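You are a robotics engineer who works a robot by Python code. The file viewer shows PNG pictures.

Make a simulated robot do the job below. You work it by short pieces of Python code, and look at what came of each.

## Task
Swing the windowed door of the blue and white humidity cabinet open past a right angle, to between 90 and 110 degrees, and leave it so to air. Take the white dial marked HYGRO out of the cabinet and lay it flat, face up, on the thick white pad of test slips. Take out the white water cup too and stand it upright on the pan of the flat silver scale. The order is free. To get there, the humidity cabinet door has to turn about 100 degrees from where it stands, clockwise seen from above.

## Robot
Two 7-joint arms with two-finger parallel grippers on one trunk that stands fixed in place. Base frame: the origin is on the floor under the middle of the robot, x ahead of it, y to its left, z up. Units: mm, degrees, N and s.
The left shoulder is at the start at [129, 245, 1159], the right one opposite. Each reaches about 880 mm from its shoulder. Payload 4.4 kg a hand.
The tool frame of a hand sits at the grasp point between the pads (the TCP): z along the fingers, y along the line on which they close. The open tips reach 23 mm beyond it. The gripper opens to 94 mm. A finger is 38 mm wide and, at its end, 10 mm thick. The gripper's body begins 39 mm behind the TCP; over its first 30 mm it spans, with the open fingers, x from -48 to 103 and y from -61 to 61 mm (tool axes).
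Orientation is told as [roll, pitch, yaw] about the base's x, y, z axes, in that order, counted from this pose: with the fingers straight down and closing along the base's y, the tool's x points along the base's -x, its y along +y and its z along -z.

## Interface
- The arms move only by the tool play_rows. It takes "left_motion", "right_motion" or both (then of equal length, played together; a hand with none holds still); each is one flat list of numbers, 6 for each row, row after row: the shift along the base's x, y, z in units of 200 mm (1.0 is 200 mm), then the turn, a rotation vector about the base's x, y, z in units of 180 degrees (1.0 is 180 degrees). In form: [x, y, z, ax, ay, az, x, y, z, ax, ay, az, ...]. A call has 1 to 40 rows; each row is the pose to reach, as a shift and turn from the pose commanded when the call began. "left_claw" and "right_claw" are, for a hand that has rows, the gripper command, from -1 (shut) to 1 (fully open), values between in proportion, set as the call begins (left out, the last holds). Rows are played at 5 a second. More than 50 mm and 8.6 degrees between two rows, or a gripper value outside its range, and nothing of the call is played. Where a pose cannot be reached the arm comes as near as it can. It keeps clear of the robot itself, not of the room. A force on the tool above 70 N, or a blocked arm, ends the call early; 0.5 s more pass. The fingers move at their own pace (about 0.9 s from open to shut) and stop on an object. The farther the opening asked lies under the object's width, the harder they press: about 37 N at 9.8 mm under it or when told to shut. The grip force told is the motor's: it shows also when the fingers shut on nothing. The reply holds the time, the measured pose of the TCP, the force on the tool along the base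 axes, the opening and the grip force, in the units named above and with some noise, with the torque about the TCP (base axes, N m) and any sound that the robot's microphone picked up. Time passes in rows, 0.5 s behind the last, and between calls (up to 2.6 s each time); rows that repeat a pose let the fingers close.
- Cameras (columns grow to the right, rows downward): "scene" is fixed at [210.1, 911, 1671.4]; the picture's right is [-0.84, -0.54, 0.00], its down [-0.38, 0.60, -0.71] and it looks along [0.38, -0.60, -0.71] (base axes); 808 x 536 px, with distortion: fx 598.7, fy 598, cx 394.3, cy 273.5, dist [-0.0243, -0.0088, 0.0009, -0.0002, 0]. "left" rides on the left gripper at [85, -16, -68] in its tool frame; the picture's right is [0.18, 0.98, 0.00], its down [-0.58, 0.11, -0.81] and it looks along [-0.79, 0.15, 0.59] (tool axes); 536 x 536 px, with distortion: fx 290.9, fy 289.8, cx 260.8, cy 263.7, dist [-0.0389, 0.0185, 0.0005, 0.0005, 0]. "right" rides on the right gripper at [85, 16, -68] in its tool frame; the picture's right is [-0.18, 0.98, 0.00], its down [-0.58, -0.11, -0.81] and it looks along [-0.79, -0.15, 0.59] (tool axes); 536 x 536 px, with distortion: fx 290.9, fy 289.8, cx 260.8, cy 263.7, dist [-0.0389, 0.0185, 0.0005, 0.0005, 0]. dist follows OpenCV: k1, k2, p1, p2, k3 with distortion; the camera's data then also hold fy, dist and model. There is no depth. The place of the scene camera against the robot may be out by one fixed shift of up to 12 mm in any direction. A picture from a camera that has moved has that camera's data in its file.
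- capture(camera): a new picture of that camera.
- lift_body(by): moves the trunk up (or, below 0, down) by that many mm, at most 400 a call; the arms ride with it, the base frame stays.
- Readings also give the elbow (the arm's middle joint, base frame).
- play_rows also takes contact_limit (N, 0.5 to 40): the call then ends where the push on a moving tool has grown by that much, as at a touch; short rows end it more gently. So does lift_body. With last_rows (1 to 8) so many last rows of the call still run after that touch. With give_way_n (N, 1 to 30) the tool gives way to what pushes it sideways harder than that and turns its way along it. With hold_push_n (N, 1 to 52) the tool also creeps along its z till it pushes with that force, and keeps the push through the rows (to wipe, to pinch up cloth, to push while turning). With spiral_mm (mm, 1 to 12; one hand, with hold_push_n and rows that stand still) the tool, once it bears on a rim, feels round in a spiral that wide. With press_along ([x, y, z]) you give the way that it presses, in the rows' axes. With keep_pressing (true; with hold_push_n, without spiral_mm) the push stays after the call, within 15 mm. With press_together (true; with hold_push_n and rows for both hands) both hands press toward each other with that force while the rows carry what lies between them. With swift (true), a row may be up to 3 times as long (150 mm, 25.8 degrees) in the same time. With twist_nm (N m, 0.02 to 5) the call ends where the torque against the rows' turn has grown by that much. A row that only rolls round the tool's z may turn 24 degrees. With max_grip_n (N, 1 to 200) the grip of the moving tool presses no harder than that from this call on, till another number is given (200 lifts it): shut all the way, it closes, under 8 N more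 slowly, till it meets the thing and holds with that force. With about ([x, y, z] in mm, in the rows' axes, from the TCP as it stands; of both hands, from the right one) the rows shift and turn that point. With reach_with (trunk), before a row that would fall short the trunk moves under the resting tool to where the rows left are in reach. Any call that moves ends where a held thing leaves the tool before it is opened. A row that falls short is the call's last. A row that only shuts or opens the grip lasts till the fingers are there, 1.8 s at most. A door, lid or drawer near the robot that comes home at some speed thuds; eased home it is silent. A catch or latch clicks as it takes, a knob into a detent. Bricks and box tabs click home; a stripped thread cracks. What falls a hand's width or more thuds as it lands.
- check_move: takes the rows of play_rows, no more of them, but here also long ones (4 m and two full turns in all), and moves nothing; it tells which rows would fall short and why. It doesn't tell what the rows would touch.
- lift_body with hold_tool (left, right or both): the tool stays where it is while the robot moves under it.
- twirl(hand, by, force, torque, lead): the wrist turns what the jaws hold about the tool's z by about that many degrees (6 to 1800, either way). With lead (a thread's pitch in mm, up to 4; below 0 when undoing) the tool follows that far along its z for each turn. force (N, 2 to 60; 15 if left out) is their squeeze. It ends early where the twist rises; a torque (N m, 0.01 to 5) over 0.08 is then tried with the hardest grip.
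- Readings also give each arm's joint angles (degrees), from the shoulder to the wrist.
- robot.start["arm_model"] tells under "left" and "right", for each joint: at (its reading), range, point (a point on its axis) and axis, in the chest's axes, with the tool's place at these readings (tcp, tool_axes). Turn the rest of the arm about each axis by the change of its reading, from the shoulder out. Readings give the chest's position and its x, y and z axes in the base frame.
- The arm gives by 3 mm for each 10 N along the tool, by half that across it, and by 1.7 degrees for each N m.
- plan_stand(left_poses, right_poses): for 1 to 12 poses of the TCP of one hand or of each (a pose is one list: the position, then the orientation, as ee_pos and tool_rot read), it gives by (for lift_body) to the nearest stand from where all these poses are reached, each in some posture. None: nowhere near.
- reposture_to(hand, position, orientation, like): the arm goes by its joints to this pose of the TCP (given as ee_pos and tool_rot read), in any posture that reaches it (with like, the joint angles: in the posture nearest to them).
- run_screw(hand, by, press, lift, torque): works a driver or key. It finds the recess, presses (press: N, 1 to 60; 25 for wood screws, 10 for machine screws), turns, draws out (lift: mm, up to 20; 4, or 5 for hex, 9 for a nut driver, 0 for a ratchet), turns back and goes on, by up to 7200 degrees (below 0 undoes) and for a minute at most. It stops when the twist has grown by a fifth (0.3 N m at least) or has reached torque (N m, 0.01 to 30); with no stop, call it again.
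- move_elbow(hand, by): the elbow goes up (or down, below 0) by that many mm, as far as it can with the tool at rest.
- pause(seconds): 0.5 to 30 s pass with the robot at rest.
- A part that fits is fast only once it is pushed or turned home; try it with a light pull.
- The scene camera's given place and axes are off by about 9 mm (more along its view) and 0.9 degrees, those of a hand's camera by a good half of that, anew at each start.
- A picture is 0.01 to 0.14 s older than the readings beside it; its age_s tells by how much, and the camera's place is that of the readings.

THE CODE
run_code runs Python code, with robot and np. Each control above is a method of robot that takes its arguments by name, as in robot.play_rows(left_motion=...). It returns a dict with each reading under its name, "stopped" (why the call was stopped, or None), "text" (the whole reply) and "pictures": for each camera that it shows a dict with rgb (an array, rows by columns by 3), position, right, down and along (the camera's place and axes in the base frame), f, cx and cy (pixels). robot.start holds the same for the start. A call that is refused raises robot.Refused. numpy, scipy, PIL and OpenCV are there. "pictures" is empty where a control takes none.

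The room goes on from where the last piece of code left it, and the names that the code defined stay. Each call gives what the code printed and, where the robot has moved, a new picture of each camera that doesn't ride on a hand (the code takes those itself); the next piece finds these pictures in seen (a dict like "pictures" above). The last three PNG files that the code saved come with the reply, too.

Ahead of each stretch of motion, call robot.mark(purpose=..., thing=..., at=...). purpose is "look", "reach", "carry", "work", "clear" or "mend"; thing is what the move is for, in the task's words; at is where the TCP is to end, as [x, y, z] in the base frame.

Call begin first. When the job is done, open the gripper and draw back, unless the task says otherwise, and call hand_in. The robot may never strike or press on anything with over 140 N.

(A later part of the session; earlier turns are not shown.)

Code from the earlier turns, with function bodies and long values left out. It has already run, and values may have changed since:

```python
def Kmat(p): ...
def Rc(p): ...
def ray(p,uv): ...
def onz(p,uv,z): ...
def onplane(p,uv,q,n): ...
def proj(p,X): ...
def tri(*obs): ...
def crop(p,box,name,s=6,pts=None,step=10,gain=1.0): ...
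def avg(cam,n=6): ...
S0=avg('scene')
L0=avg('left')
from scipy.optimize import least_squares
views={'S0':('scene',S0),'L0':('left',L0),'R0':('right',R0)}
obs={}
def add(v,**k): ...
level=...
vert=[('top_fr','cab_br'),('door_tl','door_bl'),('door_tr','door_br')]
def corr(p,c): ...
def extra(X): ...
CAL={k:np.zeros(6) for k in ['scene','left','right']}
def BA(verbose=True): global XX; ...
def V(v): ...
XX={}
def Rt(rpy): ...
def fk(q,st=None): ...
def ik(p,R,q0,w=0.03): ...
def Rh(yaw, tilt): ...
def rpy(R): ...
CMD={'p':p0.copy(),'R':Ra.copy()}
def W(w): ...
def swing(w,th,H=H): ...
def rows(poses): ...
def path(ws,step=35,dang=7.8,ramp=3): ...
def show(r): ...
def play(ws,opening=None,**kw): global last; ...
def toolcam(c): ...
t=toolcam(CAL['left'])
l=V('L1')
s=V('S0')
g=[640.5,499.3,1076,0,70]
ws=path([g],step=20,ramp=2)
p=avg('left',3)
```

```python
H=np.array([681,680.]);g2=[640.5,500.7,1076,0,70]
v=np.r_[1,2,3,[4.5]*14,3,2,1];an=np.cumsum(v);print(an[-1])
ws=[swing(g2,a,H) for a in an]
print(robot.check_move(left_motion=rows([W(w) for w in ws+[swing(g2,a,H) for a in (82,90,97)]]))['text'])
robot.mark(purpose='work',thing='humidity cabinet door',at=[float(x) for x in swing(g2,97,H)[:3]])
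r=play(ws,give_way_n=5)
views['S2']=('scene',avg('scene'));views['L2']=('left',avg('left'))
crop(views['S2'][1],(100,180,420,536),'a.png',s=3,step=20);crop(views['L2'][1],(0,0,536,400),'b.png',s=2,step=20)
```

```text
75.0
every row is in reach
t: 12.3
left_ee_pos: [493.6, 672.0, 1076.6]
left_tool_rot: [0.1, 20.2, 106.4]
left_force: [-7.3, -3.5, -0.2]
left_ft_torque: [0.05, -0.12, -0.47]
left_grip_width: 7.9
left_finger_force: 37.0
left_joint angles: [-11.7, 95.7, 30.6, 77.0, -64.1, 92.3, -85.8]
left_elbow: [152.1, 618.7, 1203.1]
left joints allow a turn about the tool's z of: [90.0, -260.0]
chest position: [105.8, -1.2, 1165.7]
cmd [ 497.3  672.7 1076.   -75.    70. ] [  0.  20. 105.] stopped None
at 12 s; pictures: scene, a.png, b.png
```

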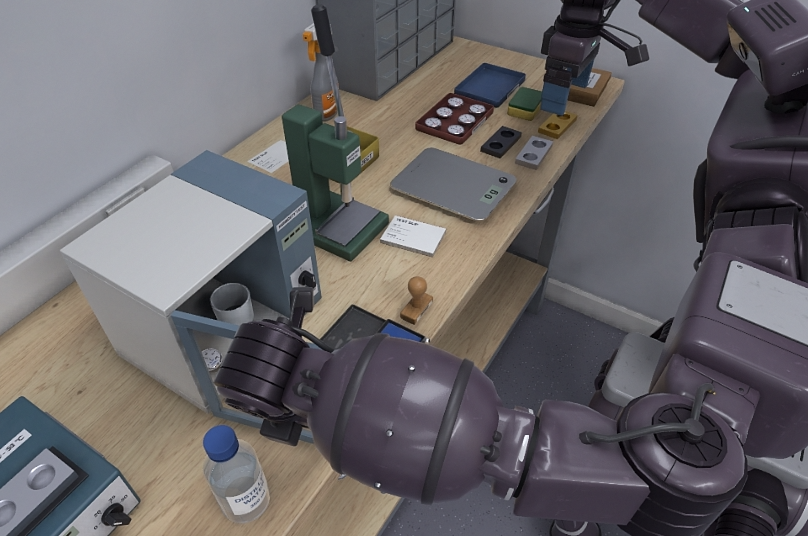

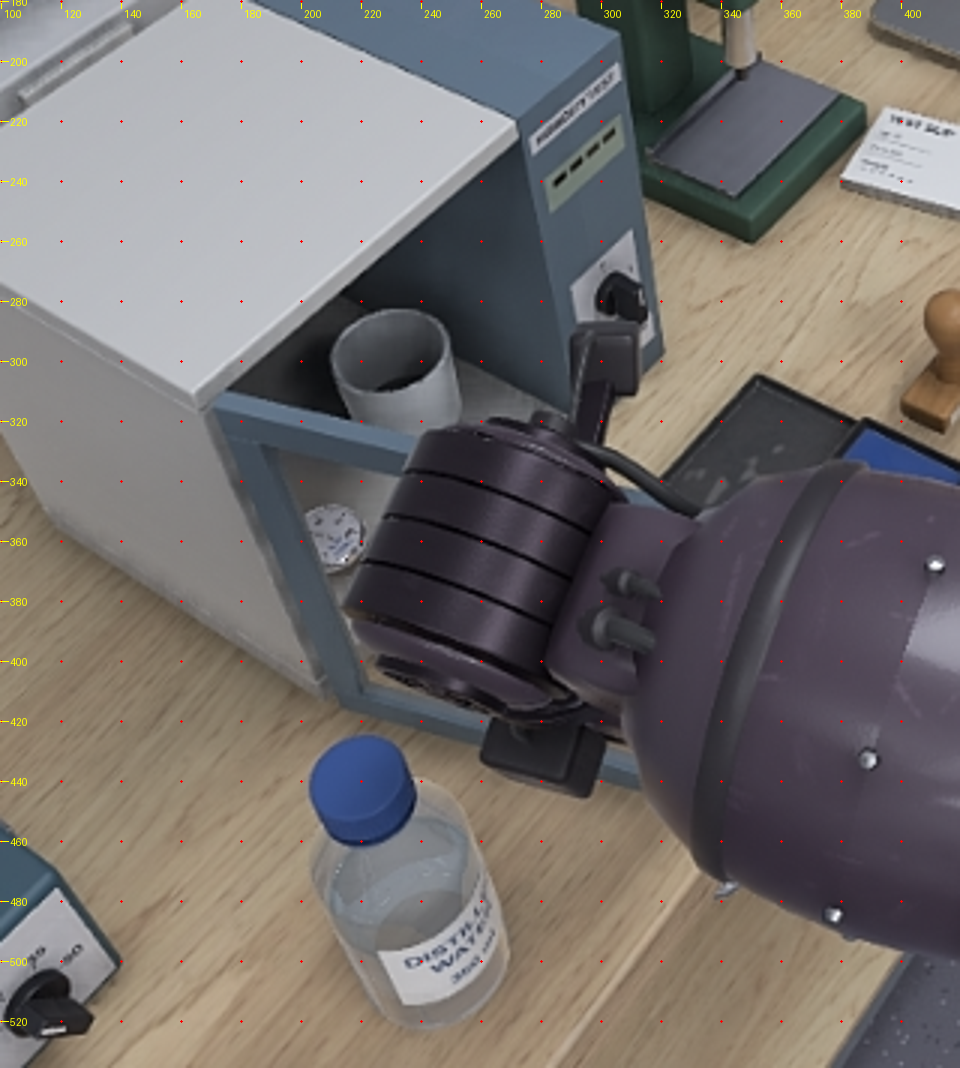

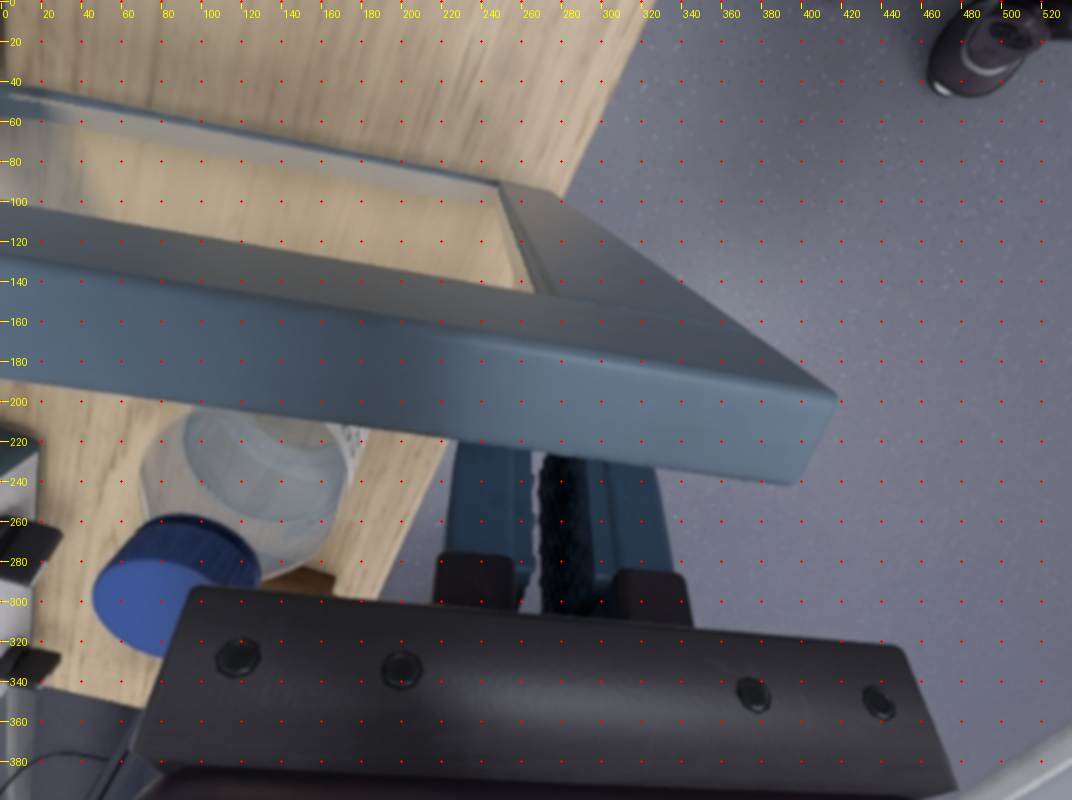

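```python
l=V('L2');s=V('S2')
def ang(a,b): d=b-a; return np.degrees(np.arctan2(-d[0],-d[1]))
a,b=onz(l,(0,188.5),1135),onz(l,(390,242),1135);print('outer edge',a,b,ang(a,b))
print('corner out',onz(l,(397,243),1135),'in',onz(l,(419,197),1135))
lc=corr(p,CAL['left']);a,b=onz(lc,(100,205.5),1135),onz(lc,(390,244),1135);print('closed',a,b,ang(a,b),onz(lc,(397,245),1135),onz(lc,(417,199),1135))
a,b=onz(s,(171,316),1135),onz(s,(237,329.3),1135);print('scene',a,b,ang(a,b))
print('cap',tri((s,(219.5,439)),(V('L0'),(499,307)),(l,(87,303))))
print(proj(l,[[558.5+17.5*np.cos(t),743.9+17.5*np.sin(t),1059.6] for t in np.radians([0,90,180,270])]))
for uv in [(69,235),(173,240)]:
    o,d=ray(l,uv);n=np.array([d[1],-d[0]])/np.linalg.norm(d[:2]);print('side',np.dot(np.array([558.5,743.9])-o[:2],n))
A=np.array([640.5,500.8]);rs=[robot.capture(camera='left') for _ in range(6)]
print(rs[0].keys())
```

```text
outer edge [ 549.2  645.2 1135. ] [ 498.2  630.7 1135. ] 74.18535314824324
corner out [ 497.   630.4 1135. ] in [ 499.2  623.3 1135. ]
closed [ 680.4  534.7 1135. ] [ 680.4  493.  1135. ] 0.013877290245603602 [ 680.4  491.8 1135. ] [ 687.9  492.3 1135. ]
scene [ 674.8  680.  1135. ] [ 596.7  653.9 1135. ] 71.48207542067543
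cap (array([ 557.3,  743.5, 1059.7]), [2.5, 0.9, 1.6])
[[ 42.1 292.2]
 [ 76.3 325.8]
 [117.  313.1]
 [ 85.9 277.2]]
side -24.925439366989064
side 30.841340014896232
dict_keys(['stopped', 'text', 'taken', 'pictures'])
at 12 s; pictures: none, as the robot has not moved
```

```python
views['Lc']=('left',p)
CMD['w']=np.array([496,672.5,1076,-74.5,70.]);CMD['p'],CMD['R']=W(CMD['w'])
H=np.array([680,683.]);g3=[495,672.3,1076,-74,70]
an=np.cumsum([1.5,3,4,4,4,3,2,1.3,.7]);print(an[-1])
ws=[swing(g3,a,H) for a in an]
print(robot.check_move(left_motion=rows([W(w) for w in ws]))['text'])
r=play(ws,give_way_n=4)
views['S3']=('scene',avg('scene'));views['L3']=('left',avg('left'))
crop(views['L3'][1],(0,0,536,400),'b.png',s=2,step=20)
```

```text
23.5
every row is in reach
t: 14.5
left_ee_pos: [504.9, 747.6, 1076.9]
left_tool_rot: [-0.6, 20.5, 84.3]
left_force: [-1.6, -1.4, -0.8]
left_ft_torque: [-0.13, -0.2, -0.46]
left_grip_width: 8.0
left_finger_force: 37.5
left_joint angles: [33.1, 95.7, -12.1, 52.3, -69.6, 106.0, -121.6]
left_elbow: [222.9, 606.4, 1194.2]
left joints allow a turn about the tool's z of: [50.0, -290.0]
chest position: [106.4, -1.1, 1165.7]
cmd [ 506.1  747.  1076.   -97.5   70. ] [-0.  20.  82.5] stopped None
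at 14 s; pictures: scene, b.png
```

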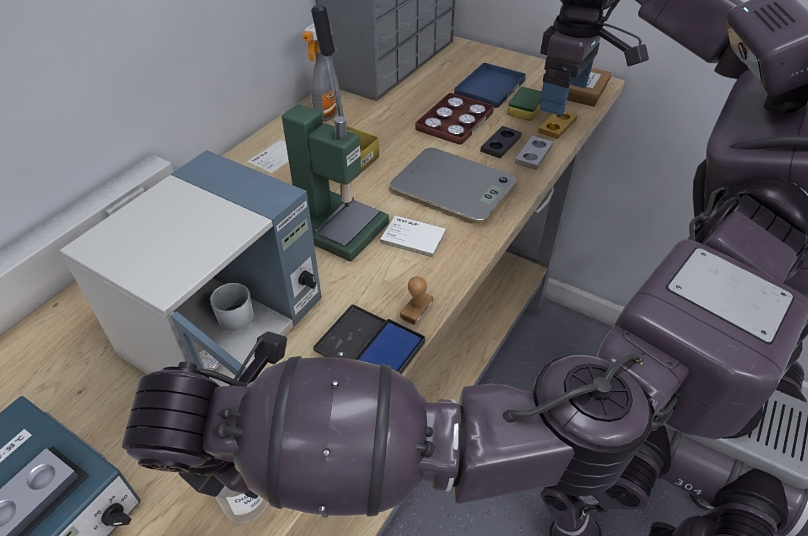

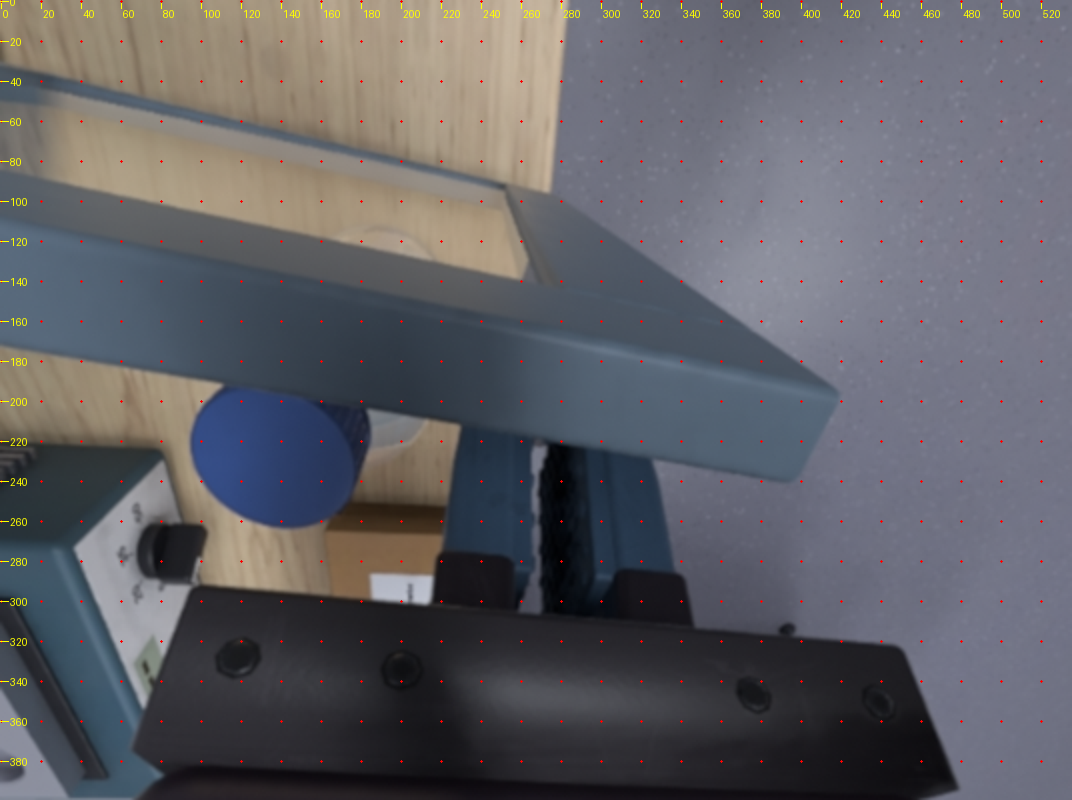

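```python
l=V('L3');s=V('S3')
a,b=onz(l,(0,172),1130),onz(l,(390,240.5),1130);print('outer edge',a,b,ang(a,b))
a,b=onz(l,(0,31),930),onz(l,(252,91),930);print('low edge',a,b,ang(a,b))
add('Lc',door_tr=(397,245),ball=(388.3,291.7))
add('L3',cap=(135,224));add('S0',cap=(219.5,439));add('L0',cap=(497.5,307.7))
BA()
crop(views['S3'][1],(190,265,310,385),'a.png',s=9,gain=1.3)
```

```text
outer edge [ 548.2  701.4 1130. ] [ 489.5  709.6 1130. ] 97.95519890773797
low edge [669.1 677.9 930. ] [507.8 699.4 930. ] 97.58367965751408
S0 rms 0.52 [('door_br', array([1.4, 0.1])), ('door_tr', array([2. , 0.8])), ('hfoot_b', array([-2.4, -0.1]))]
L0 rms 0.38 []
R0 rms 0.14 []
L1 rms 0.6 [('door_tr', array([ 2.5, -0.5]))]
Lc rms 1.13 [('door_tr', array([-2. ,  0.2]))]
L3 rms 0.05 []
scene [-9.51, 11.13, 6.14, -0.7, -0.11, 0.42] [2.77, 3.24, 3.96, 0.16, 0.17, 0.16]
left [-3.1, 0.77, -3.28, -0.16, -0.02, 0.28] [0.8, 1.67, 2.11, 0.14, 0.13, 0.14]
right [-0.89, -0.46, -2.14, -0.12, -0.15, -0.17] [2.45, 2.24, 2.44, 0.26, 0.24, 0.18]
ink_nr [497.4 403.5 912.5] [1.  0.8 2.9]
ink_nl [496.9 502.6 912.6] [0.7 0.6 2.8]
ink_fl [558.9 502.9 912.6] [0.7 0.6 2.9]
ink_fr [558.7 403.4 912.6] [1.1 0.8 2.9]
lid_fr [633.8 399.7 906.6] [0.8 0.7 3. ]
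lid_fl [634.3 505.9 906.5] [0.7 0.5 3. ]
ball [539.1 348.4 959.3] [0.7 0.7 2.7]
cab_br [689.  413.3 904.9] [1.5 1.1 3.4]
press_b [698.6 311.5 902. ] [1. 1. 3.]
door_br [677.1 488.8 910.4] [0.8 0.7 2.9]
smudge [595.5 434.5 902.2] [0.7 0.6 3. ]
tare [562.2 -35.  916.5] [1.9 2.7 4.2]
zero [564.3  29.7 916.2] [1.6 2.1 3.7]
g [561.   10.9 916.2] [1.6 2.2 3.7]
pad_nr [592.7 149.7 908.5] [1.2 1.5 3. ]
pad_nl [579.9 222.6 908.6] [0.9 1.2 3. ]
pad_fl [682.8 240.6 908.6] [1.  1.3 3. ]
pad_fr [694.8 169.9 908.6] [1.8 2.3 3. ]
dialA [ 737.3 -156.8  912. ] [3.3 4.  4.5]
dialB [ 795.8 -156.6  912. ] [3.6 4.  4.5]
hole [ 632.8 -151.1  910.4] [3.  4.3 5.1]
plate_nl [714.2 306.4 927.5] [1.5 1.1 3.2]
top_fl [ 688.3  680.3 1132.1] [1.7 1.3 3.1]
top_bl [ 883.4  680.8 1132. ] [2.8 1.7 3.1]
top_br [ 884.3  413.9 1132.2] [2.5 1.6 3.1]
top_fr [ 689.   413.4 1132.1] [1.5 1.2 3.1]
top_fm [ 688.2  489.1 1132.1] [1.9 1.7 3.1]
top_bm [ 884.1  488.8 1132.1] [2.8 2.  3.1]
door_tl [ 680.1  680.2 1130. ] [1.1 1.2 2.6]
door_bl [680.  680.2 910.4] [1.1 1.2 3. ]
door_tr [ 676.9  488.3 1130. ] [0.7 0.6 2.6]
hfoot_t [ 676.7  500.8 1067.8] [0.7 0.6 3.1]
hfoot_b [677.2 500.4 973.6] [0.8 0.5 3. ]
win_br [682.7 510.6 926.2] [0.9 0.6 3.4]
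cap [ 560.1  745.3 1058. ] [0.7 0.9 3.1]
at 14 s; pictures: a.png
```

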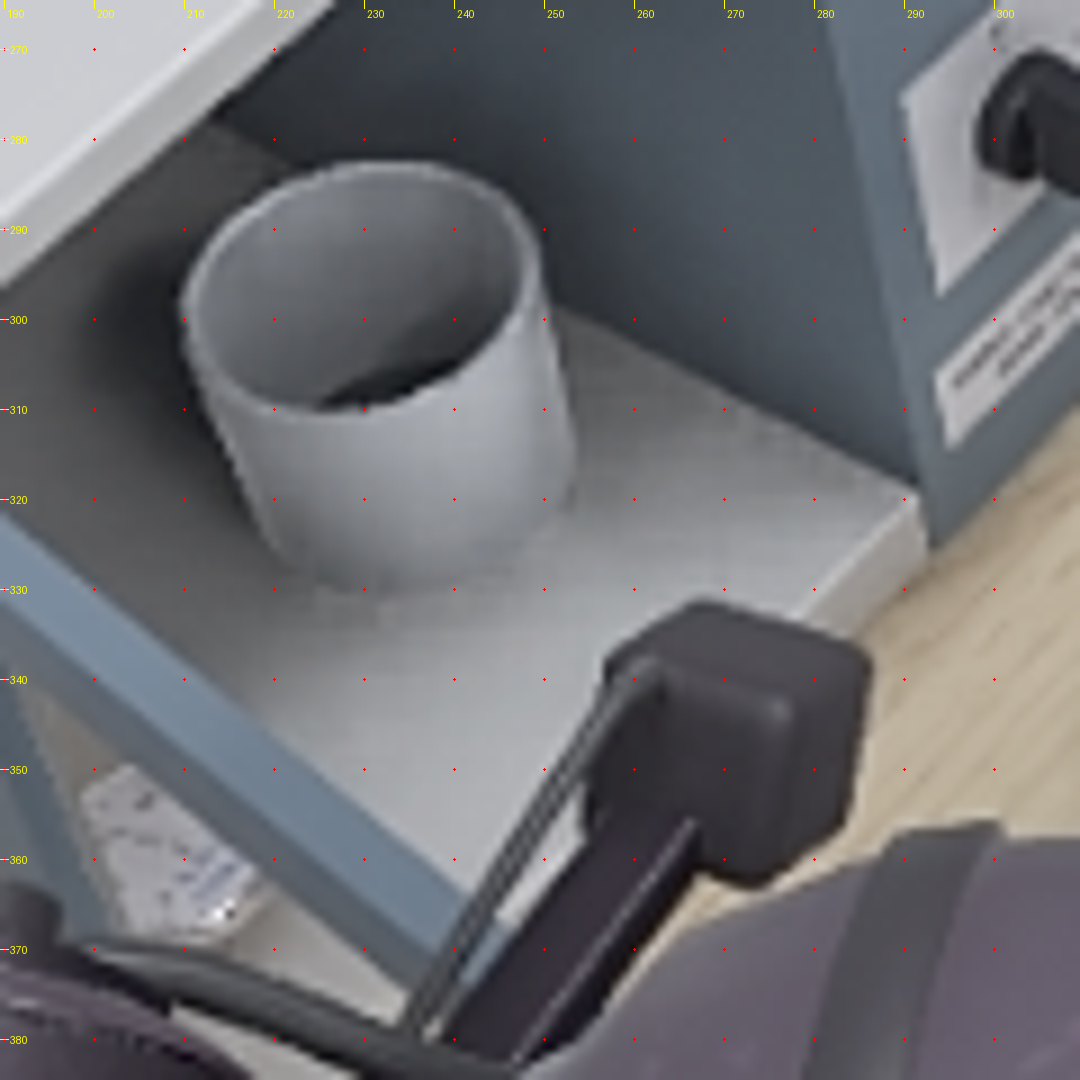

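```python
del obs['door_tr']['Lc']; obs['door_tr']['L1']=(389.5,26.5); obs['hfoot_b']['S0']=(289,305.7)
BA(False)
for n in ['top_fl','top_fm','cab_br','press_b','pad_nl','zero','hfoot_t','cap']: print(n,XX[n])
s=V('S3')
fc=onplane(s,(291.3,319.3),XX['top_fm'],(1,0,0));print('floor corner',fc,onplane(s,(291.3,319.3),XX['top_fm'],(0,1,0)))
rim=[(209.7,299),(212,291.7),(220,285),(232,282.2),(243,284.5),(249.3,292),(246,303),(238,308.7),(226,311.3),(215,308.8)]
base=[(222,327.3),(233,330.2),(244,327.3),(251,321.5),(253.5,314.5)]
for zf in (921,925):
    def f(x):
        return [np.linalg.norm(onz(s,u,zf+x[3])[:2]-x[:2])-x[2] for u in rim]+[np.linalg.norm(onz(s,u,zf+1)[:2]-x[:2])-x[4] for u in base]
    r=least_squares(f,[770,535,28,55,28]);print(zf,r.x,r.fun)
print('dial',tri((V('S0'),(209,358.5)),(V('L0'),(348.5,288.5))))
```

```text
S0 rms 0.32 []
L0 rms 0.31 []
R0 rms 0.15 []
L1 rms 0.26 []
Lc rms 0.9 []
L3 rms 0.04 []
scene [-6.67, 6.52, 6.17, -0.91, -0.3, 0.22] [2.69, 3.34, 3.8, 0.16, 0.16, 0.15]
left [-3.07, -0.29, -2.44, -0.48, 0.1, 0.05] [0.77, 1.61, 2.03, 0.15, 0.13, 0.13]
right [0.4, 0.53, -1.47, -0.16, 0.12, -0.22] [2.44, 2.24, 2.38, 0.26, 0.24, 0.17]
top_fl [ 686.8  680.5 1134.5]
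top_fm [ 687.3  489.8 1134.5]
cab_br [688.4 414.5 907.4]
press_b [697.8 313.8 904.5]
pad_nl [580.3 224.6 910.7]
zero [565.1  32.2 918.4]
hfoot_t [ 676.1  501.2 1069.8]
cap [ 559.   744.5 1059.3]
floor corner [687.3 490.4 925.9] [688.  489.8 924.7]
921 [769.9 531.6  30.8  49.4  28.6] [-0.4  0.5  0.7 -0.4 -0.6 -0.   0.5  0.2 -0.4 -0.  -0.  -0.1  0.   0.2 -0. ]
925 [766.9 533.7  30.6  49.1  28.5] [-0.4  0.5  0.7 -0.4 -0.6 -0.   0.5  0.2 -0.4 -0.  -0.  -0.1  0.   0.2 -0. ]
dial (array([736. , 621.4, 936.7]), [0.0, 0.0])
at 14 s; pictures: none, as the robot has not moved
```

```python
def box_pts(x,y,z,d=6):
    g=np.stack(np.meshgrid(*[np.linspace(a,b,max(2,int(abs(b-a)/d)+1)) for a,b in (x,y,z)],indexing='ij'),-1)
    m=np.ones(g.shape[:3],bool);m[1:-1,1:-1,1:-1]=False;return g[m]
def hand_pts(op):
    h=op/2;d={}
    d['finger']=np.vstack([box_pts((-18,18),(sg*h,sg*(h+10)),(0,23),3) for sg in(-1,1)]+[box_pts((-19,19),(sg*h,sg*(h+14)),(-50,2),4) for sg in(-1,1)])
    d['body']=np.vstack([box_pts((-32,32),(-43,43),(-105,-39)),box_pts((-48,-32),(-25,25),(-100,-55))])
    d['cam']=np.vstack([box_pts((68,120),(-36,0),(-98,-52)),box_pts((32,90),(-22,0),(-115,-80))])
    u=np.random.RandomState(0).randn(600,3);d['wrist']=u/np.linalg.norm(u,axis=1)[:,None]*60+[0,0,-161]
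    return d
def sd_box(P,lo,hi):
    q=np.abs(P-(np.array(lo)+hi)/2)-(np.array(hi)-lo)/2
    return np.linalg.norm(np.maximum(q,0),axis=1)+np.minimum(q.max(1),0)
def sd_cyl(P,c,r,z1):
    q=np.c_[np.linalg.norm(P[:,:2]-c,axis=1)-r,P[:,2]-z1];return np.linalg.norm(np.maximum(q,0),axis=1)+np.minimum(q.max(1),0)
def sd_door(P):
    a=np.radians(7.8);u=np.array([np.cos(a),-np.sin(a)]);n=np.array([np.sin(a),np.cos(a)]);D=P[:,:2]-[488,710]
    return sd_box(np.c_[D@u,D@n,P[:,2]],(0,-10,912),(192,0,1134))
OB={'door':sd_door,'table':lambda P:sd_box(P,(478,-900,860),(1100,1300,904)),'floor':lambda P:sd_box(P,(687,490,900),(882,680,925)),'wallR':lambda P:sd_box(P,(687,414,900),(882,490,1134)),'wallL':lambda P:sd_box(P,(687,672,900),(882,680,1134)),'roof':lambda P:sd_box(P,(687,490,1125),(882,680,1134)),'back':lambda P:sd_box(P,(870,490,900),(882,680,1134)),
'knob':lambda P:sd_box(P,(655,438,970),(690,468,1010)),'bottle':lambda P:np.minimum(sd_cyl(P,(559,744.5),31,1020),sd_cyl(P,(559,744.5),18,1060)),'stamp':lambda P:sd_cyl(P,(539,349),30,978),'press':lambda P:np.minimum(sd_box(P,(697,205,900),(860,314,932)),sd_box(P,(690,225,900),(860,295,1330)))}
def clear(ws,op,lim=25):
    hp=hand_pts(op);best={}
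    for i,w in enumerate(ws):
        p_,R=W(w)
        for k,P in hp.items():
            Q=P@R.T+p_
            for o,f in OB.items():
                d=f(Q).min()
                if d<best.get((k,o),(lim,))[0]: best[(k,o)]=(round(float(d),1),i)
    print('clearance',best)
CMD['w']=np.array([505.5,747.6,1076.5,-96.5,70.]);CMD['p'],CMD['R']=W(CMD['w'])
ws=path([[505.5,748,1112,-96.5,70],[498,738,1160,-88,69],[480,690,1178,-68,63]],step=35,ramp=2);print(np.array(ws));clear(ws,24)
print(robot.check_move(left_motion=rows([W(w) for w in ws+[[490,620,1140,-35,50],[560,595,1050,0,38],[680,612,985,8,35],[728,620,954,8,35],[620,590,1020,5,35],[570,350,1040,-10,35],[625,200,940,-20,35]]]))['text'])
```

```text
[[ 505.5  747.9 1091.7  -96.5   70. ]
 [ 505.   747.4 1122.2  -96.    69.9]
 [ 500.5  741.8 1151.6  -90.8   69.4]
 [ 494.6  731.4 1166.4  -84.2   68.3]
 [ 488.7  716.6 1173.9  -77.6   66.4]
 [ 482.9  699.3 1177.6  -71.2   64.2]
 [ 480.   690.  1178.   -68.    63. ]]
clearance {('finger', 'door'): (7.4, 2), ('finger', 'bottle'): (14.6, 0), ('body', 'door'): (23.6, 0)}
every row is in reach
at 14 s; pictures: scene
```

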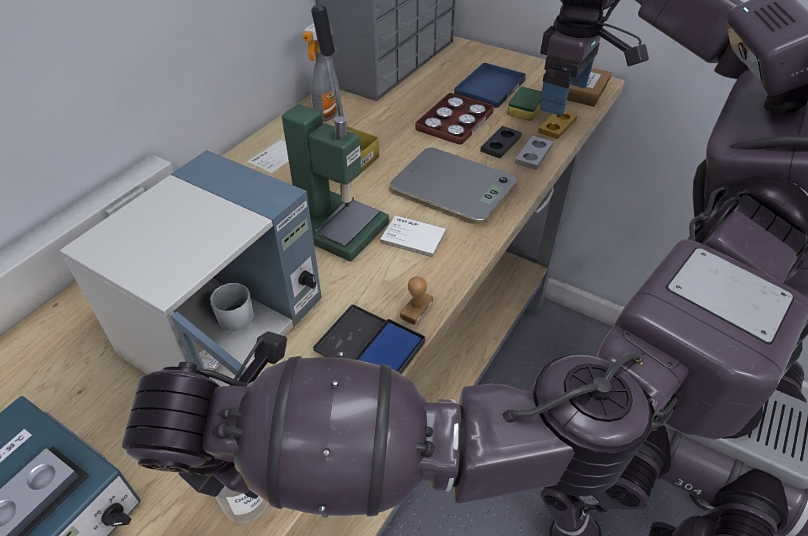

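```python
robot.mark(purpose='clear',thing='humidity cabinet door',at=[480,695,1180])
r=play([CMD['w']],opening=24)
def sync(r):
    CMD['p']=np.array(r['left_ee_pos']);CMD['R']=R=Rt(r['left_tool_rot'])
    CMD['w']=np.r_[CMD['p'],np.degrees(np.arctan2(R[0,1],-R[1,1])),np.degrees(np.arctan2(-R[2,2],R[2,0]))];print('sync',CMD['w'])
if r['left_grip_width']>20 and not r['stopped']:
    sync(r);w=CMD['w']
    ws=path([[w[0],w[1]+1,1115,w[3],70],[498,743,1163,-88,69],[480,695,1180,-68,63]],step=35,ramp=2);clear(ws,24)
    r=play(ws)
```

```text
t: 15.2
left_ee_pos: [504.8, 748.3, 1077.4]
left_tool_rot: [-0.4, 20.3, 85.2]
left_force: [0.4, 0.1, 0.4]
left_mean force: [-2.12, -0.78, -1.83]
left_ft_torque: [0.02, -0.02, -0.02]
left_grip_width: 23.9
left_finger_force: 0.0
left_joint angles: [33.9, 95.5, -12.4, 51.8, -70.1, 106.2, -120.9]
left_elbow: [228.0, 609.3, 1195.4]
left joints allow a turn about the tool's z of: [50.0, -290.0]
chest position: [106.3, -1.1, 1165.7]
cmd [ 505.5  747.6 1076.5  -96.5   70. ] [-0.  20.  83.5] stopped None
sync [ 504.8  748.3 1077.4  -94.7   69.7]
clearance {('finger', 'door'): (11.6, 2), ('finger', 'bottle'): (16.1, 0), ('body', 'door'): (24.5, 0)}
t: 17.1
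left_ee_pos: [480.3, 695.8, 1179.3]
left_tool_rot: [0.0, 26.9, 112.5]
left_force: [-0.5, 0.4, -0.3]
left_ft_torque: [-0.01, 0.0, 0.01]
left_grip_width: 23.9
left_finger_force: 0.1
left_joint angles: [29.3, 125.4, -40.6, 69.2, -21.4, 86.2, -102.5]
left_elbow: [169.2, 560.5, 1353.4]
left joints allow a turn about the tool's z of: [70.0, -300.0]
chest position: [107.4, -1.1, 1164.5]
cmd [ 480.  695. 1180.  -68.   63.] [  0.  27. 112.] stopped None
at 17 s; pictures: scene
```

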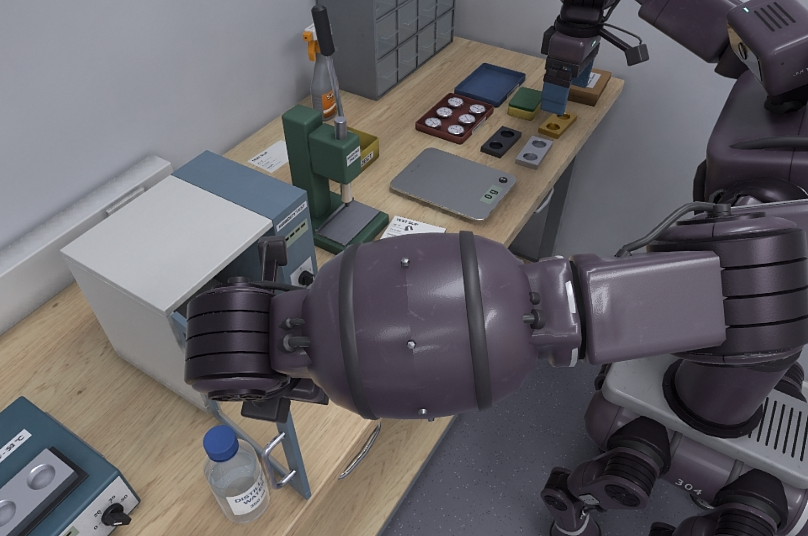

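```python
_hp=hand_pts
def hand_pts(op):
    d=_hp(op);t=toolcam(np.zeros(6))
    d['cam']=np.vstack([box_pts((-16,16),(-16,16),(-34,2),4)@Rc(t).T+t['position'],box_pts((32,80),(-22,0),(-112,-85))]);return d
s=V('S3');Q=hand_pts(8)['cam']@Rt([-0.6,20.5,84.3]).T+[504.9,747.6,1076.9]
crop(s,(200,300,320,400),'a.png',s=7,pts=proj(s,Q))
pre=[672,611,972,8,35]
ws=path([[495,628,1145,-38,51],[560,598,1045,-2,39],[620,604,988,8,35],pre],step=35,ramp=3);print(len(ws));clear(ws,60,40)
print(robot.check_move(left_motion=rows([W(w) for w in ws]))['text'])
print('door bottom corner',onz(corr(seen['scene'],CAL['scene']),(305,498.5),913))
```

```text
16
clearance {('finger', 'door'): (12.9, 1), ('body', 'door'): (19.5, 5), ('finger', 'wallL'): (17.3, 15), ('cam', 'door'): (24.4, 15), ('cam', 'roof'): (10.4, 15), ('finger', 'floor'): (19.1, 15), ('cam', 'wallL'): (26.1, 15), ('body', 'wallL'): (40.0, 15), ('wrist', 'door'): (39.5, 15)}
every row is in reach
door bottom corner [490.4 705.8 913. ]
at 17 s; pictures: scene, a.png
```

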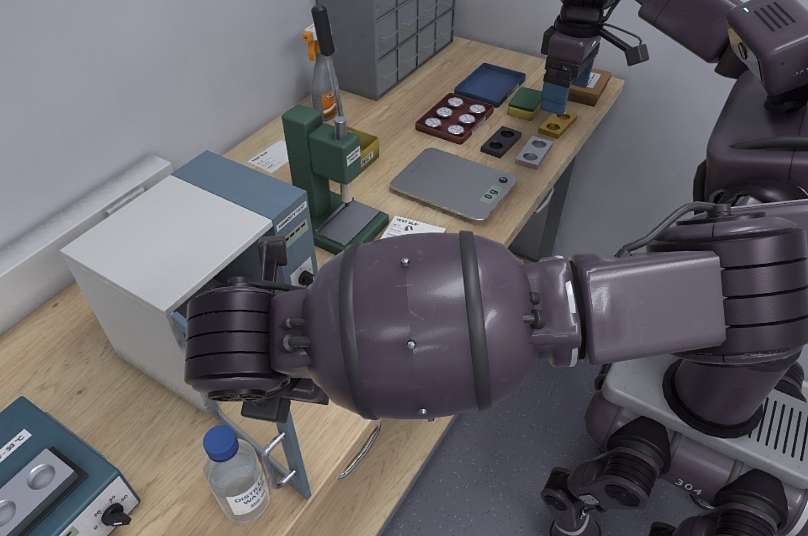

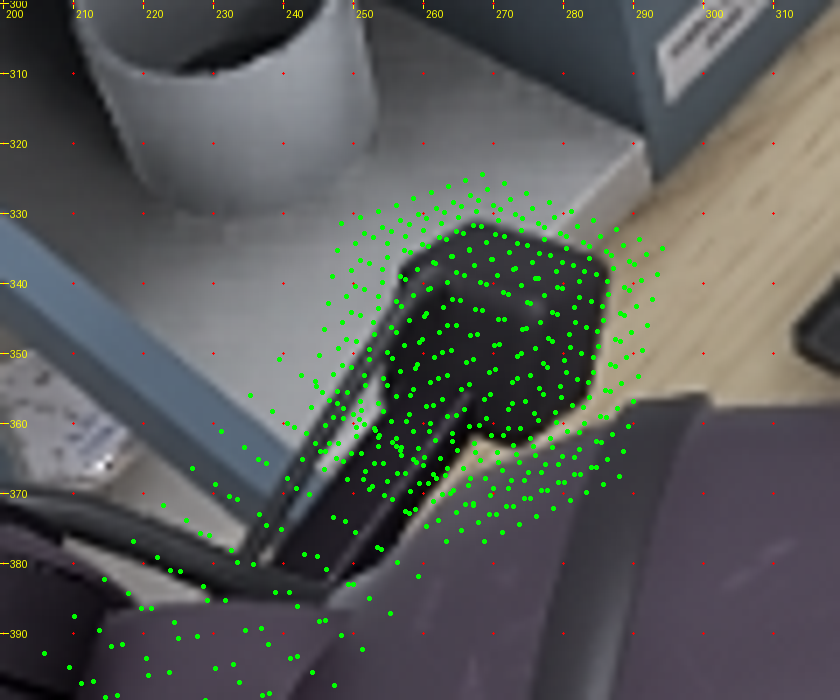

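```python
def hand_pts(op):
    d=_hp(op);t=toolcam(np.zeros(6))
    d['cam']=np.vstack([box_pts((-13,13),(-13,13),(-28,1),4)@Rc(t).T+t['position'],box_pts((32,80),(-22,0),(-112,-85))]);return d
pre=[675,611,970,8,35]
ws=path([[495,620,1158,-42,53],[560,592,1050,-4,39],[620,602,988,8,35],pre],step=35,ramp=3);print(len(ws));clear(ws,58,40)
robot.mark(purpose='reach',thing='white dial marked HYGRO',at=[728,620,954])
r=play(ws,opening=58)
views['S4']=('scene',avg('scene'));views['L4']=('left',avg('left',8))
crop(views['L4'][1],(0,0,536,400),'b.png',s=3,step=20,gain=1.2)
```

```text
15
clearance {('finger', 'door'): (15.6, 1), ('body', 'door'): (25.0, 14), ('finger', 'wallL'): (17.6, 14), ('cam', 'door'): (28.7, 14), ('finger', 'floor'): (17.1, 14), ('cam', 'wallL'): (29.5, 14), ('cam', 'roof'): (17.9, 14), ('finger', 'table'): (38.1, 14), ('body', 'wallL'): (37.4, 14), ('wrist', 'door'): (39.1, 14)}
t: 20.5
left_ee_pos: [673.5, 610.1, 970.5]
left_tool_rot: [0.3, 55.0, -171.4]
left_force: [-0.3, 0.8, 0.4]
left_ft_torque: [0.02, 0.03, 0.0]
left_grip_width: 58.1
left_finger_force: 0.1
left_joint angles: [42.7, 99.0, -48.9, 93.6, 46.8, -17.4, -119.9]
left_elbow: [223.7, 603.2, 1203.4]
left joints allow a turn about the tool's z of: [130.0, -360.0]
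chest position: [107.0, -1.2, 1164.7]
cmd [675. 611. 970.   8.  35.] [   0.   55. -172.] stopped None
at 20 s; pictures: scene, b.png
```

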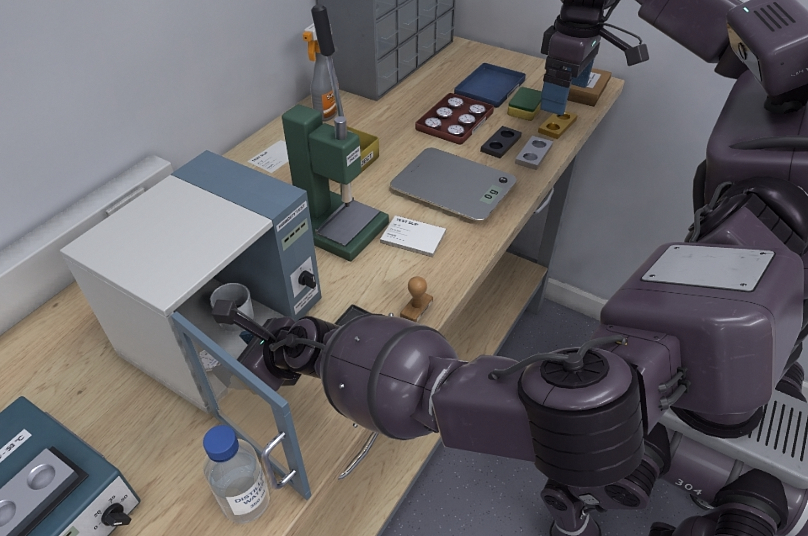

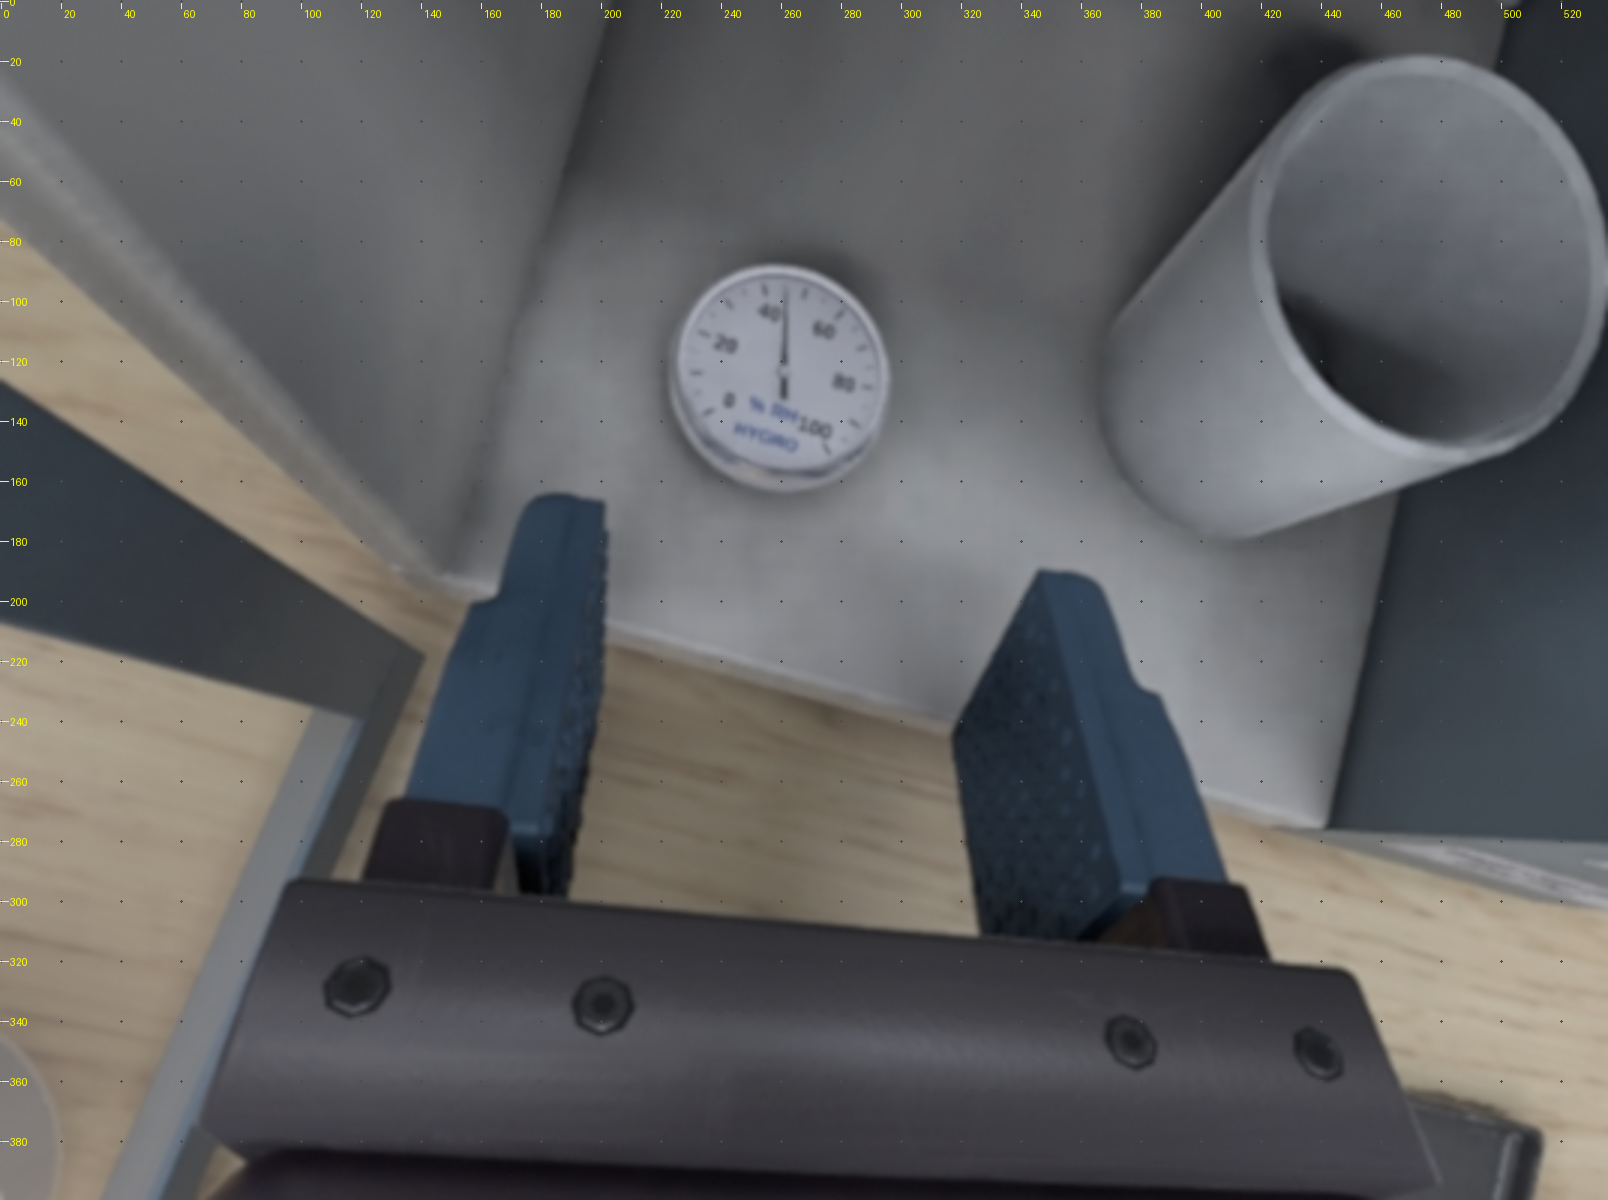

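```python
add('L4',floor_fr=(441.7,275),lid_fr=(514,376.5),dial=(260.5,123))
add('S3',floor_fr=(291.3,319.3));add('S0',dial=(208.7,358.3));add('L0',dial=(348.5,288.5))
vert.append(('floor_fr','top_fm'))
BA(False)
for n in ['top_fl','top_fm','floor_fr','dial','cab_br','press_b','lid_fr','pad_nl','zero','hfoot_t','cap']: print(n,XX[n])
l=V('L4');s=V('S3');print(l['position'])
zf=XX['floor_fr'][2]
print('walls',onz(l,(148,190),zf),onz(l,(201,5),zf),onz(l,(465,166),zf),onz(l,(501,2),zf))
rimL=[(416.3,75),(422,48),(445,24),(472,17.8),(500,25),(525,52),(535,90),(527,125),(505,147),(480,152.5),(450,143),(425,115)]
baseL=[(367,118),(367,140),(378,163),(395,176),(410,179.5)]
def f(x):
    r=[np.linalg.norm(onz(s,u,zf+x[3])[:2]-x[:2])-x[2] for u in rim]+[np.linalg.norm(onz(s,u,zf+1)[:2]-x[:2])-x[4] for u in base]
    return [0.5*a for a in r]+[np.linalg.norm(onz(l,u,zf+x[3])[:2]-x[:2])-x[2] for u in rimL]+[np.linalg.norm(onz(l,u,zf+1)[:2]-x[:2])-x[4] for u in baseL]
r=least_squares(f,[770,535,28,55,28]);print('cup',r.x,r.fun)
top=[(225,120),(234,98),(257,87.3),(282,97),(295.8,123),(288,147)]
def circ(P):
    P=np.array(P)[:,:2];r=least_squares(lambda x:np.linalg.norm(P-x[:2],axis=1)-x[2],np.r_[P.mean(0),18]);return r.x
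print('dial top',circ([onz(l,u,XX['dial'][2]) for u in top]))
for z in (zf,zf+3,zf+6): print(z,'dial bottom',circ([onz(l,u,z) for u in [(222.7,127),(228,146),(243,159.5),(261,163.7),(279,158)]]))
crop(l,(205,70,315,180),'a.png',s=8)
```

```text
S0 rms 0.38 [('door_br', array([1.3, 0.1])), ('door_tr', array([ 1.3, -0.3]))]
L0 rms 0.34 []
R0 rms 0.16 []
L1 rms 0.36 []
Lc rms 0.72 []
S3 rms 0.15 []
L3 rms 0.19 []
L4 rms 0.33 []
scene [-6.67, 0.42, -5.1, -1.05, -0.23, 0.27] [2.37, 2.78, 2.45, 0.15, 0.14, 0.14]
left [-1.84, 4.17, -9.07, -0.3, -0.16, 0.13] [0.73, 0.75, 1.05, 0.13, 0.11, 0.1]
right [-1.1, 1.51, -4.48, -0.37, -0.07, -0.13] [2.41, 2.34, 2.19, 0.27, 0.23, 0.17]
top_fl [ 688.5  681.5 1139.8]
top_fm [ 688.9  488.9 1139.7]
floor_fr [689.  489.  927.3]
dial [738.5 622.  939.4]
cab_br [689.5 413.2 910. ]
press_b [698.5 311.3 907.5]
lid_fr [634.3 399.5 911. ]
pad_nl [579.6 222.  914.2]
zero [563.2  30.  923.3]
hfoot_t [ 676.8  500.6 1074.7]
cap [ 560.2  746.  1063.5]
[ 659.8  625.3 1088.1]
walls [690.5 670.5 927.3] [799.5 670.4 927.3] [761.2 489.1 927.3] [875.  489.6 927.3]
cup [769.3 532.3  31.1  48.1  29.4] [ 0.3  0.9  1.   0.3 -0.2 -0.4 -0.5 -0.6 -0.7 -0.1  0.1 -0.1 -0.3 -0.4 -0.6 -0.1  0.1 -0.3 -0.4  0.2 -0.1 -0.2 -0.   0.   0.1  0.5  0.5 -0.5 -0.1  0.5  0.5
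  0.2]
dial top [738.8 621.8  18.8]
927.2516987366968 dial bottom [741.1 622.2  19.9]
930.2516987366968 dial bottom [739.6 622.3  19.6]
933.2516987366968 dial bottom [738.1 622.3  19.2]
at 20 s; pictures: a.png
```

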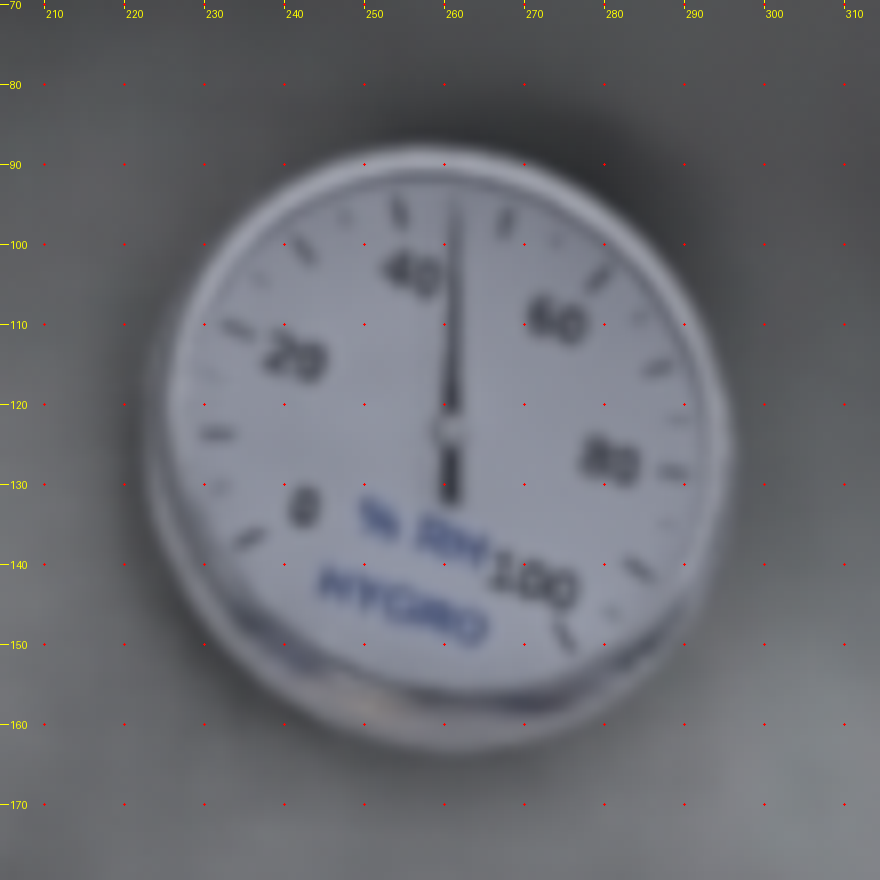

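```python
FING=[((226.5,171),1,-19),((323,186),1,19),((298.5,241),-1,19),((153,160),1,-46.8),((162,223),-1,-46.8),((387,197),1,46.8),((350,248),-1,46.8),((201,166.5),1,-29),((346,189.3),1,29),((316.7,244),-1,29)]
DV={}
def V(v):
    return corr(views[v][1],CAL[views[v][0]]+DV.get(v,np.zeros(6)))
def BA(show=()):
    global XX
    names=list(obs); cams=['scene','left','right']
    hv=[v for v in views if views[v][0]!='scene' and any(v in o for o in obs.values())]
    x0=[CAL[c] for c in cams]
    for n in names:
        o=[(V(v),uv) for v,uv in obs[n].items()]
        x0.append(XX[n] if n in XX else (tri(*o)[0] if len(o)>1 else onz(*o[0],1000)))
    N=18+3*len(names);x0+=[DV.get(v,np.zeros(6)) for v in hv]+[np.array([17.2,22.3])]
    def f(x,rep=False):
        C={c:x[6*i:6*i+6] for i,c in enumerate(cams)}
        X={n:x[18+3*i:21+3*i] for i,n in enumerate(names)}
        D={v:x[N+6*i:N+6*i+6] for i,v in enumerate(hv)}
        r=[]
        for v,(c,p) in views.items():
            ns=[n for n in names if v in obs[n]]
            if not ns: continue
            q=corr(p,C[c]+D.get(v,0))
            e=np.atleast_2d(proj(q,[X[n] for n in ns]))-np.array([obs[n][v] for n in ns])
            if rep: print(v,'rms',np.sqrt((e**2).mean()).round(2),[(n,ee.round(1)) for n,ee in zip(ns,e) if np.abs(ee).max()>1.2],np.round(Rc(p)@D[v][:3],1) if v in D else '')
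            r+=list(e.ravel()/0.6)
        for v in hv: r+=list(D[v]/np.array([1.3,1.3,1.3,.2,.2,.2]))
        e=proj(toolcam(C['left']),[[sg*x[-2],y,x[-1]] for _,sg,y in FING])-np.array([a for a,_,_ in FING]);r+=list(e.ravel()/1.2)
        r.append((x[-1]-22.3)/0.7)
        r+=list(C['scene']/np.array([7,7,10,.55,.55,.55]))
        for c in cams[1:]: r+=list(C[c]/np.array([3,3,3.5,.33,.33,.33]))
        for g in level:
            z=np.array([X[n][2] for n in g]); r+=list((z-z.mean())/0.3)
        for a,b in vert: r+=list((X[a]-X[b])[:2]/0.5)
        r+=extra(X)
        return np.array(r)
    s=least_squares(f,np.concatenate(x0),loss='soft_l1',f_scale=2.,x_scale='jac')
    for i,c in enumerate(cams): CAL[c]=s.x[6*i:6*i+6]
    XX={n:s.x[18+3*i:21+3*i] for i,n in enumerate(names)}
    for i,v in enumerate(hv): DV[v]=s.x[N+6*i:N+6*i+6]
    sd=np.sqrt(np.diag(np.linalg.pinv(s.jac.T@s.jac)))
    f(s.x,True);print('tip',s.x[-2:],toolcam(CAL['left'])['position'])
    for i,c in enumerate(cams): print(c,np.round(CAL[c],2).tolist())
    for i,n in enumerate(names):
        if n in show: print(n,XX[n],sd[18+3*i:21+3*i])
SH=['top_fl','top_fm','floor_fr','dial','cab_br','press_b','lid_fr','pad_nl','pad_fr','zero','hfoot_t','cap']
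BA(SH)
l=V('L4');s=V('S3');zf=XX['floor_fr'][2]
r=least_squares(f,[770,535,28,55,28]);print('cup',r.x)
print('dial top',circ([onz(l,u,XX['dial'][2]) for u in top]))
print('walls',onz(l,(148,190),zf),onz(l,(201,5),zf),onz(l,(465,166),zf),onz(l,(501,2),zf))
```

```text
S0 rms 0.32 [] 
L0 rms 0.24 [] [-0.  -0.2  0.4]
R0 rms 0.15 [] [ 0.  -0.1  0.2]
L1 rms 0.16 [] [ 1.4 -0.  -1.1]
Lc rms 0.03 [] [-0.   0.2 -0.1]
S3 rms 0.11 [] 
L3 rms 0.03 [] [0.2 0.3 0.3]
L4 rms 0.1 [] [-1.9 -0.4  0.4]
tip [17.4 22.2] [ 87.3 -19.4 -71. ]
scene [-6.64, 5.3, 3.2, -0.93, -0.36, 0.16]
left [-2.91, 0.74, -4.1, -0.42, 0.05, -0.05]
right [-0.64, 0.96, -0.31, -0.2, 0.05, -0.2]
lid_fr [635.6 400.2 908.2] [1.1 1.1 1.9]
cab_br [690.7 414.  906.6] [1.6 1.3 2.4]
press_b [700.5 312.7 903.3] [1.4 1.4 2. ]
zero [567.2  30.2 917.9] [2.  2.3 2.7]
pad_nl [582.6 223.  909.6] [1.4 1.6 2. ]
pad_fr [697.6 170.5 909.5] [2.1 2.5 2. ]
top_fl [ 688.8  681.2 1134.7] [1.7 1.4 1.8]
top_fm [ 689.7  489.7 1134.6] [1.3 1.4 1.8]
hfoot_t [ 677.8  501.3 1070.1] [1.1 0.9 2.1]
cap [ 559.9  745.6 1060. ] [1.2 1.2 1.9]
floor_fr [689.7 489.7 924.2] [1.2 1.4 2.2]
dial [738.6 622.1 936.3] [1.8 1.  2.6]
cup [769.6 533.   30.9  47.5  29.4]
dial top [738.8 621.8  18.6]
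walls [691.1 670.  924.2] [798.5 669.7 924.2] [761.4 490.  924.2] [873.8 490.9 924.2]
at 20 s; pictures: none, as the robot has not moved
```

```python
def true_tcp(v):
    c=V(v);t=toolcam(CAL['left']);R=Rc(c)@np.linalg.inv(Rc(t));return c['position']-R@t['position'],R
tp,tR=true_tcp('L4');off=CMD['p']-tp;print(tp,rpy(tR),off)
d=np.array([np.cos(np.radians(8)),np.sin(np.radians(8))])
gd=np.r_[np.r_[np.array([738.8,621.8])-6*d,955]+off,8,35];print(gd)
ws=path([gd+[-18*d[0],-18*d[1],7,0,0],gd],step=20,ramp=3);print(len(ws));clear(ws,58,20)
r=play(ws)
views['L5']=('left',avg('left',8))
crop(views['L5'][1],(100,60,536,360),'b.png',s=3,step=20,gain=1.2)
```

```text
[672.1 607.6 971.4] [   0.5   55.  -171.5] [ 2.9  3.4 -1.4]
[735.8 624.4 953.6   8.   35. ]
6
clearance {('finger', 'door'): (14.2, 4), ('finger', 'floor'): (0.7, 5), ('finger', 'wallL'): (3.3, 5), ('cam', 'roof'): (17.3, 0), ('body', 'door'): (14.2, 4), ('body', 'wallL'): (6.9, 5), ('cam', 'wallL'): (13.1, 5), ('wrist', 'door'): (17.5, 5)}
t: 22.1
left_ee_pos: [735.4, 624.1, 954.0]
left_tool_rot: [0.5, 55.0, -171.5]
left_force: [1.0, -0.3, 0.4]
left_ft_torque: [-0.01, 0.0, -0.02]
left_grip_width: 58.1
left_finger_force: 0.0
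left_joint angles: [55.4, 89.3, -57.1, 79.0, 63.8, -17.7, -141.7]
left_elbow: [278.8, 595.4, 1164.5]
left joints allow a turn about the tool's z of: [180.0, -360.0]
chest position: [106.9, -1.1, 1164.7]
cmd [735.8 624.4 953.6   8.   35. ] [   0.   55. -172.] stopped None
at 22 s; pictures: scene, b.png
```

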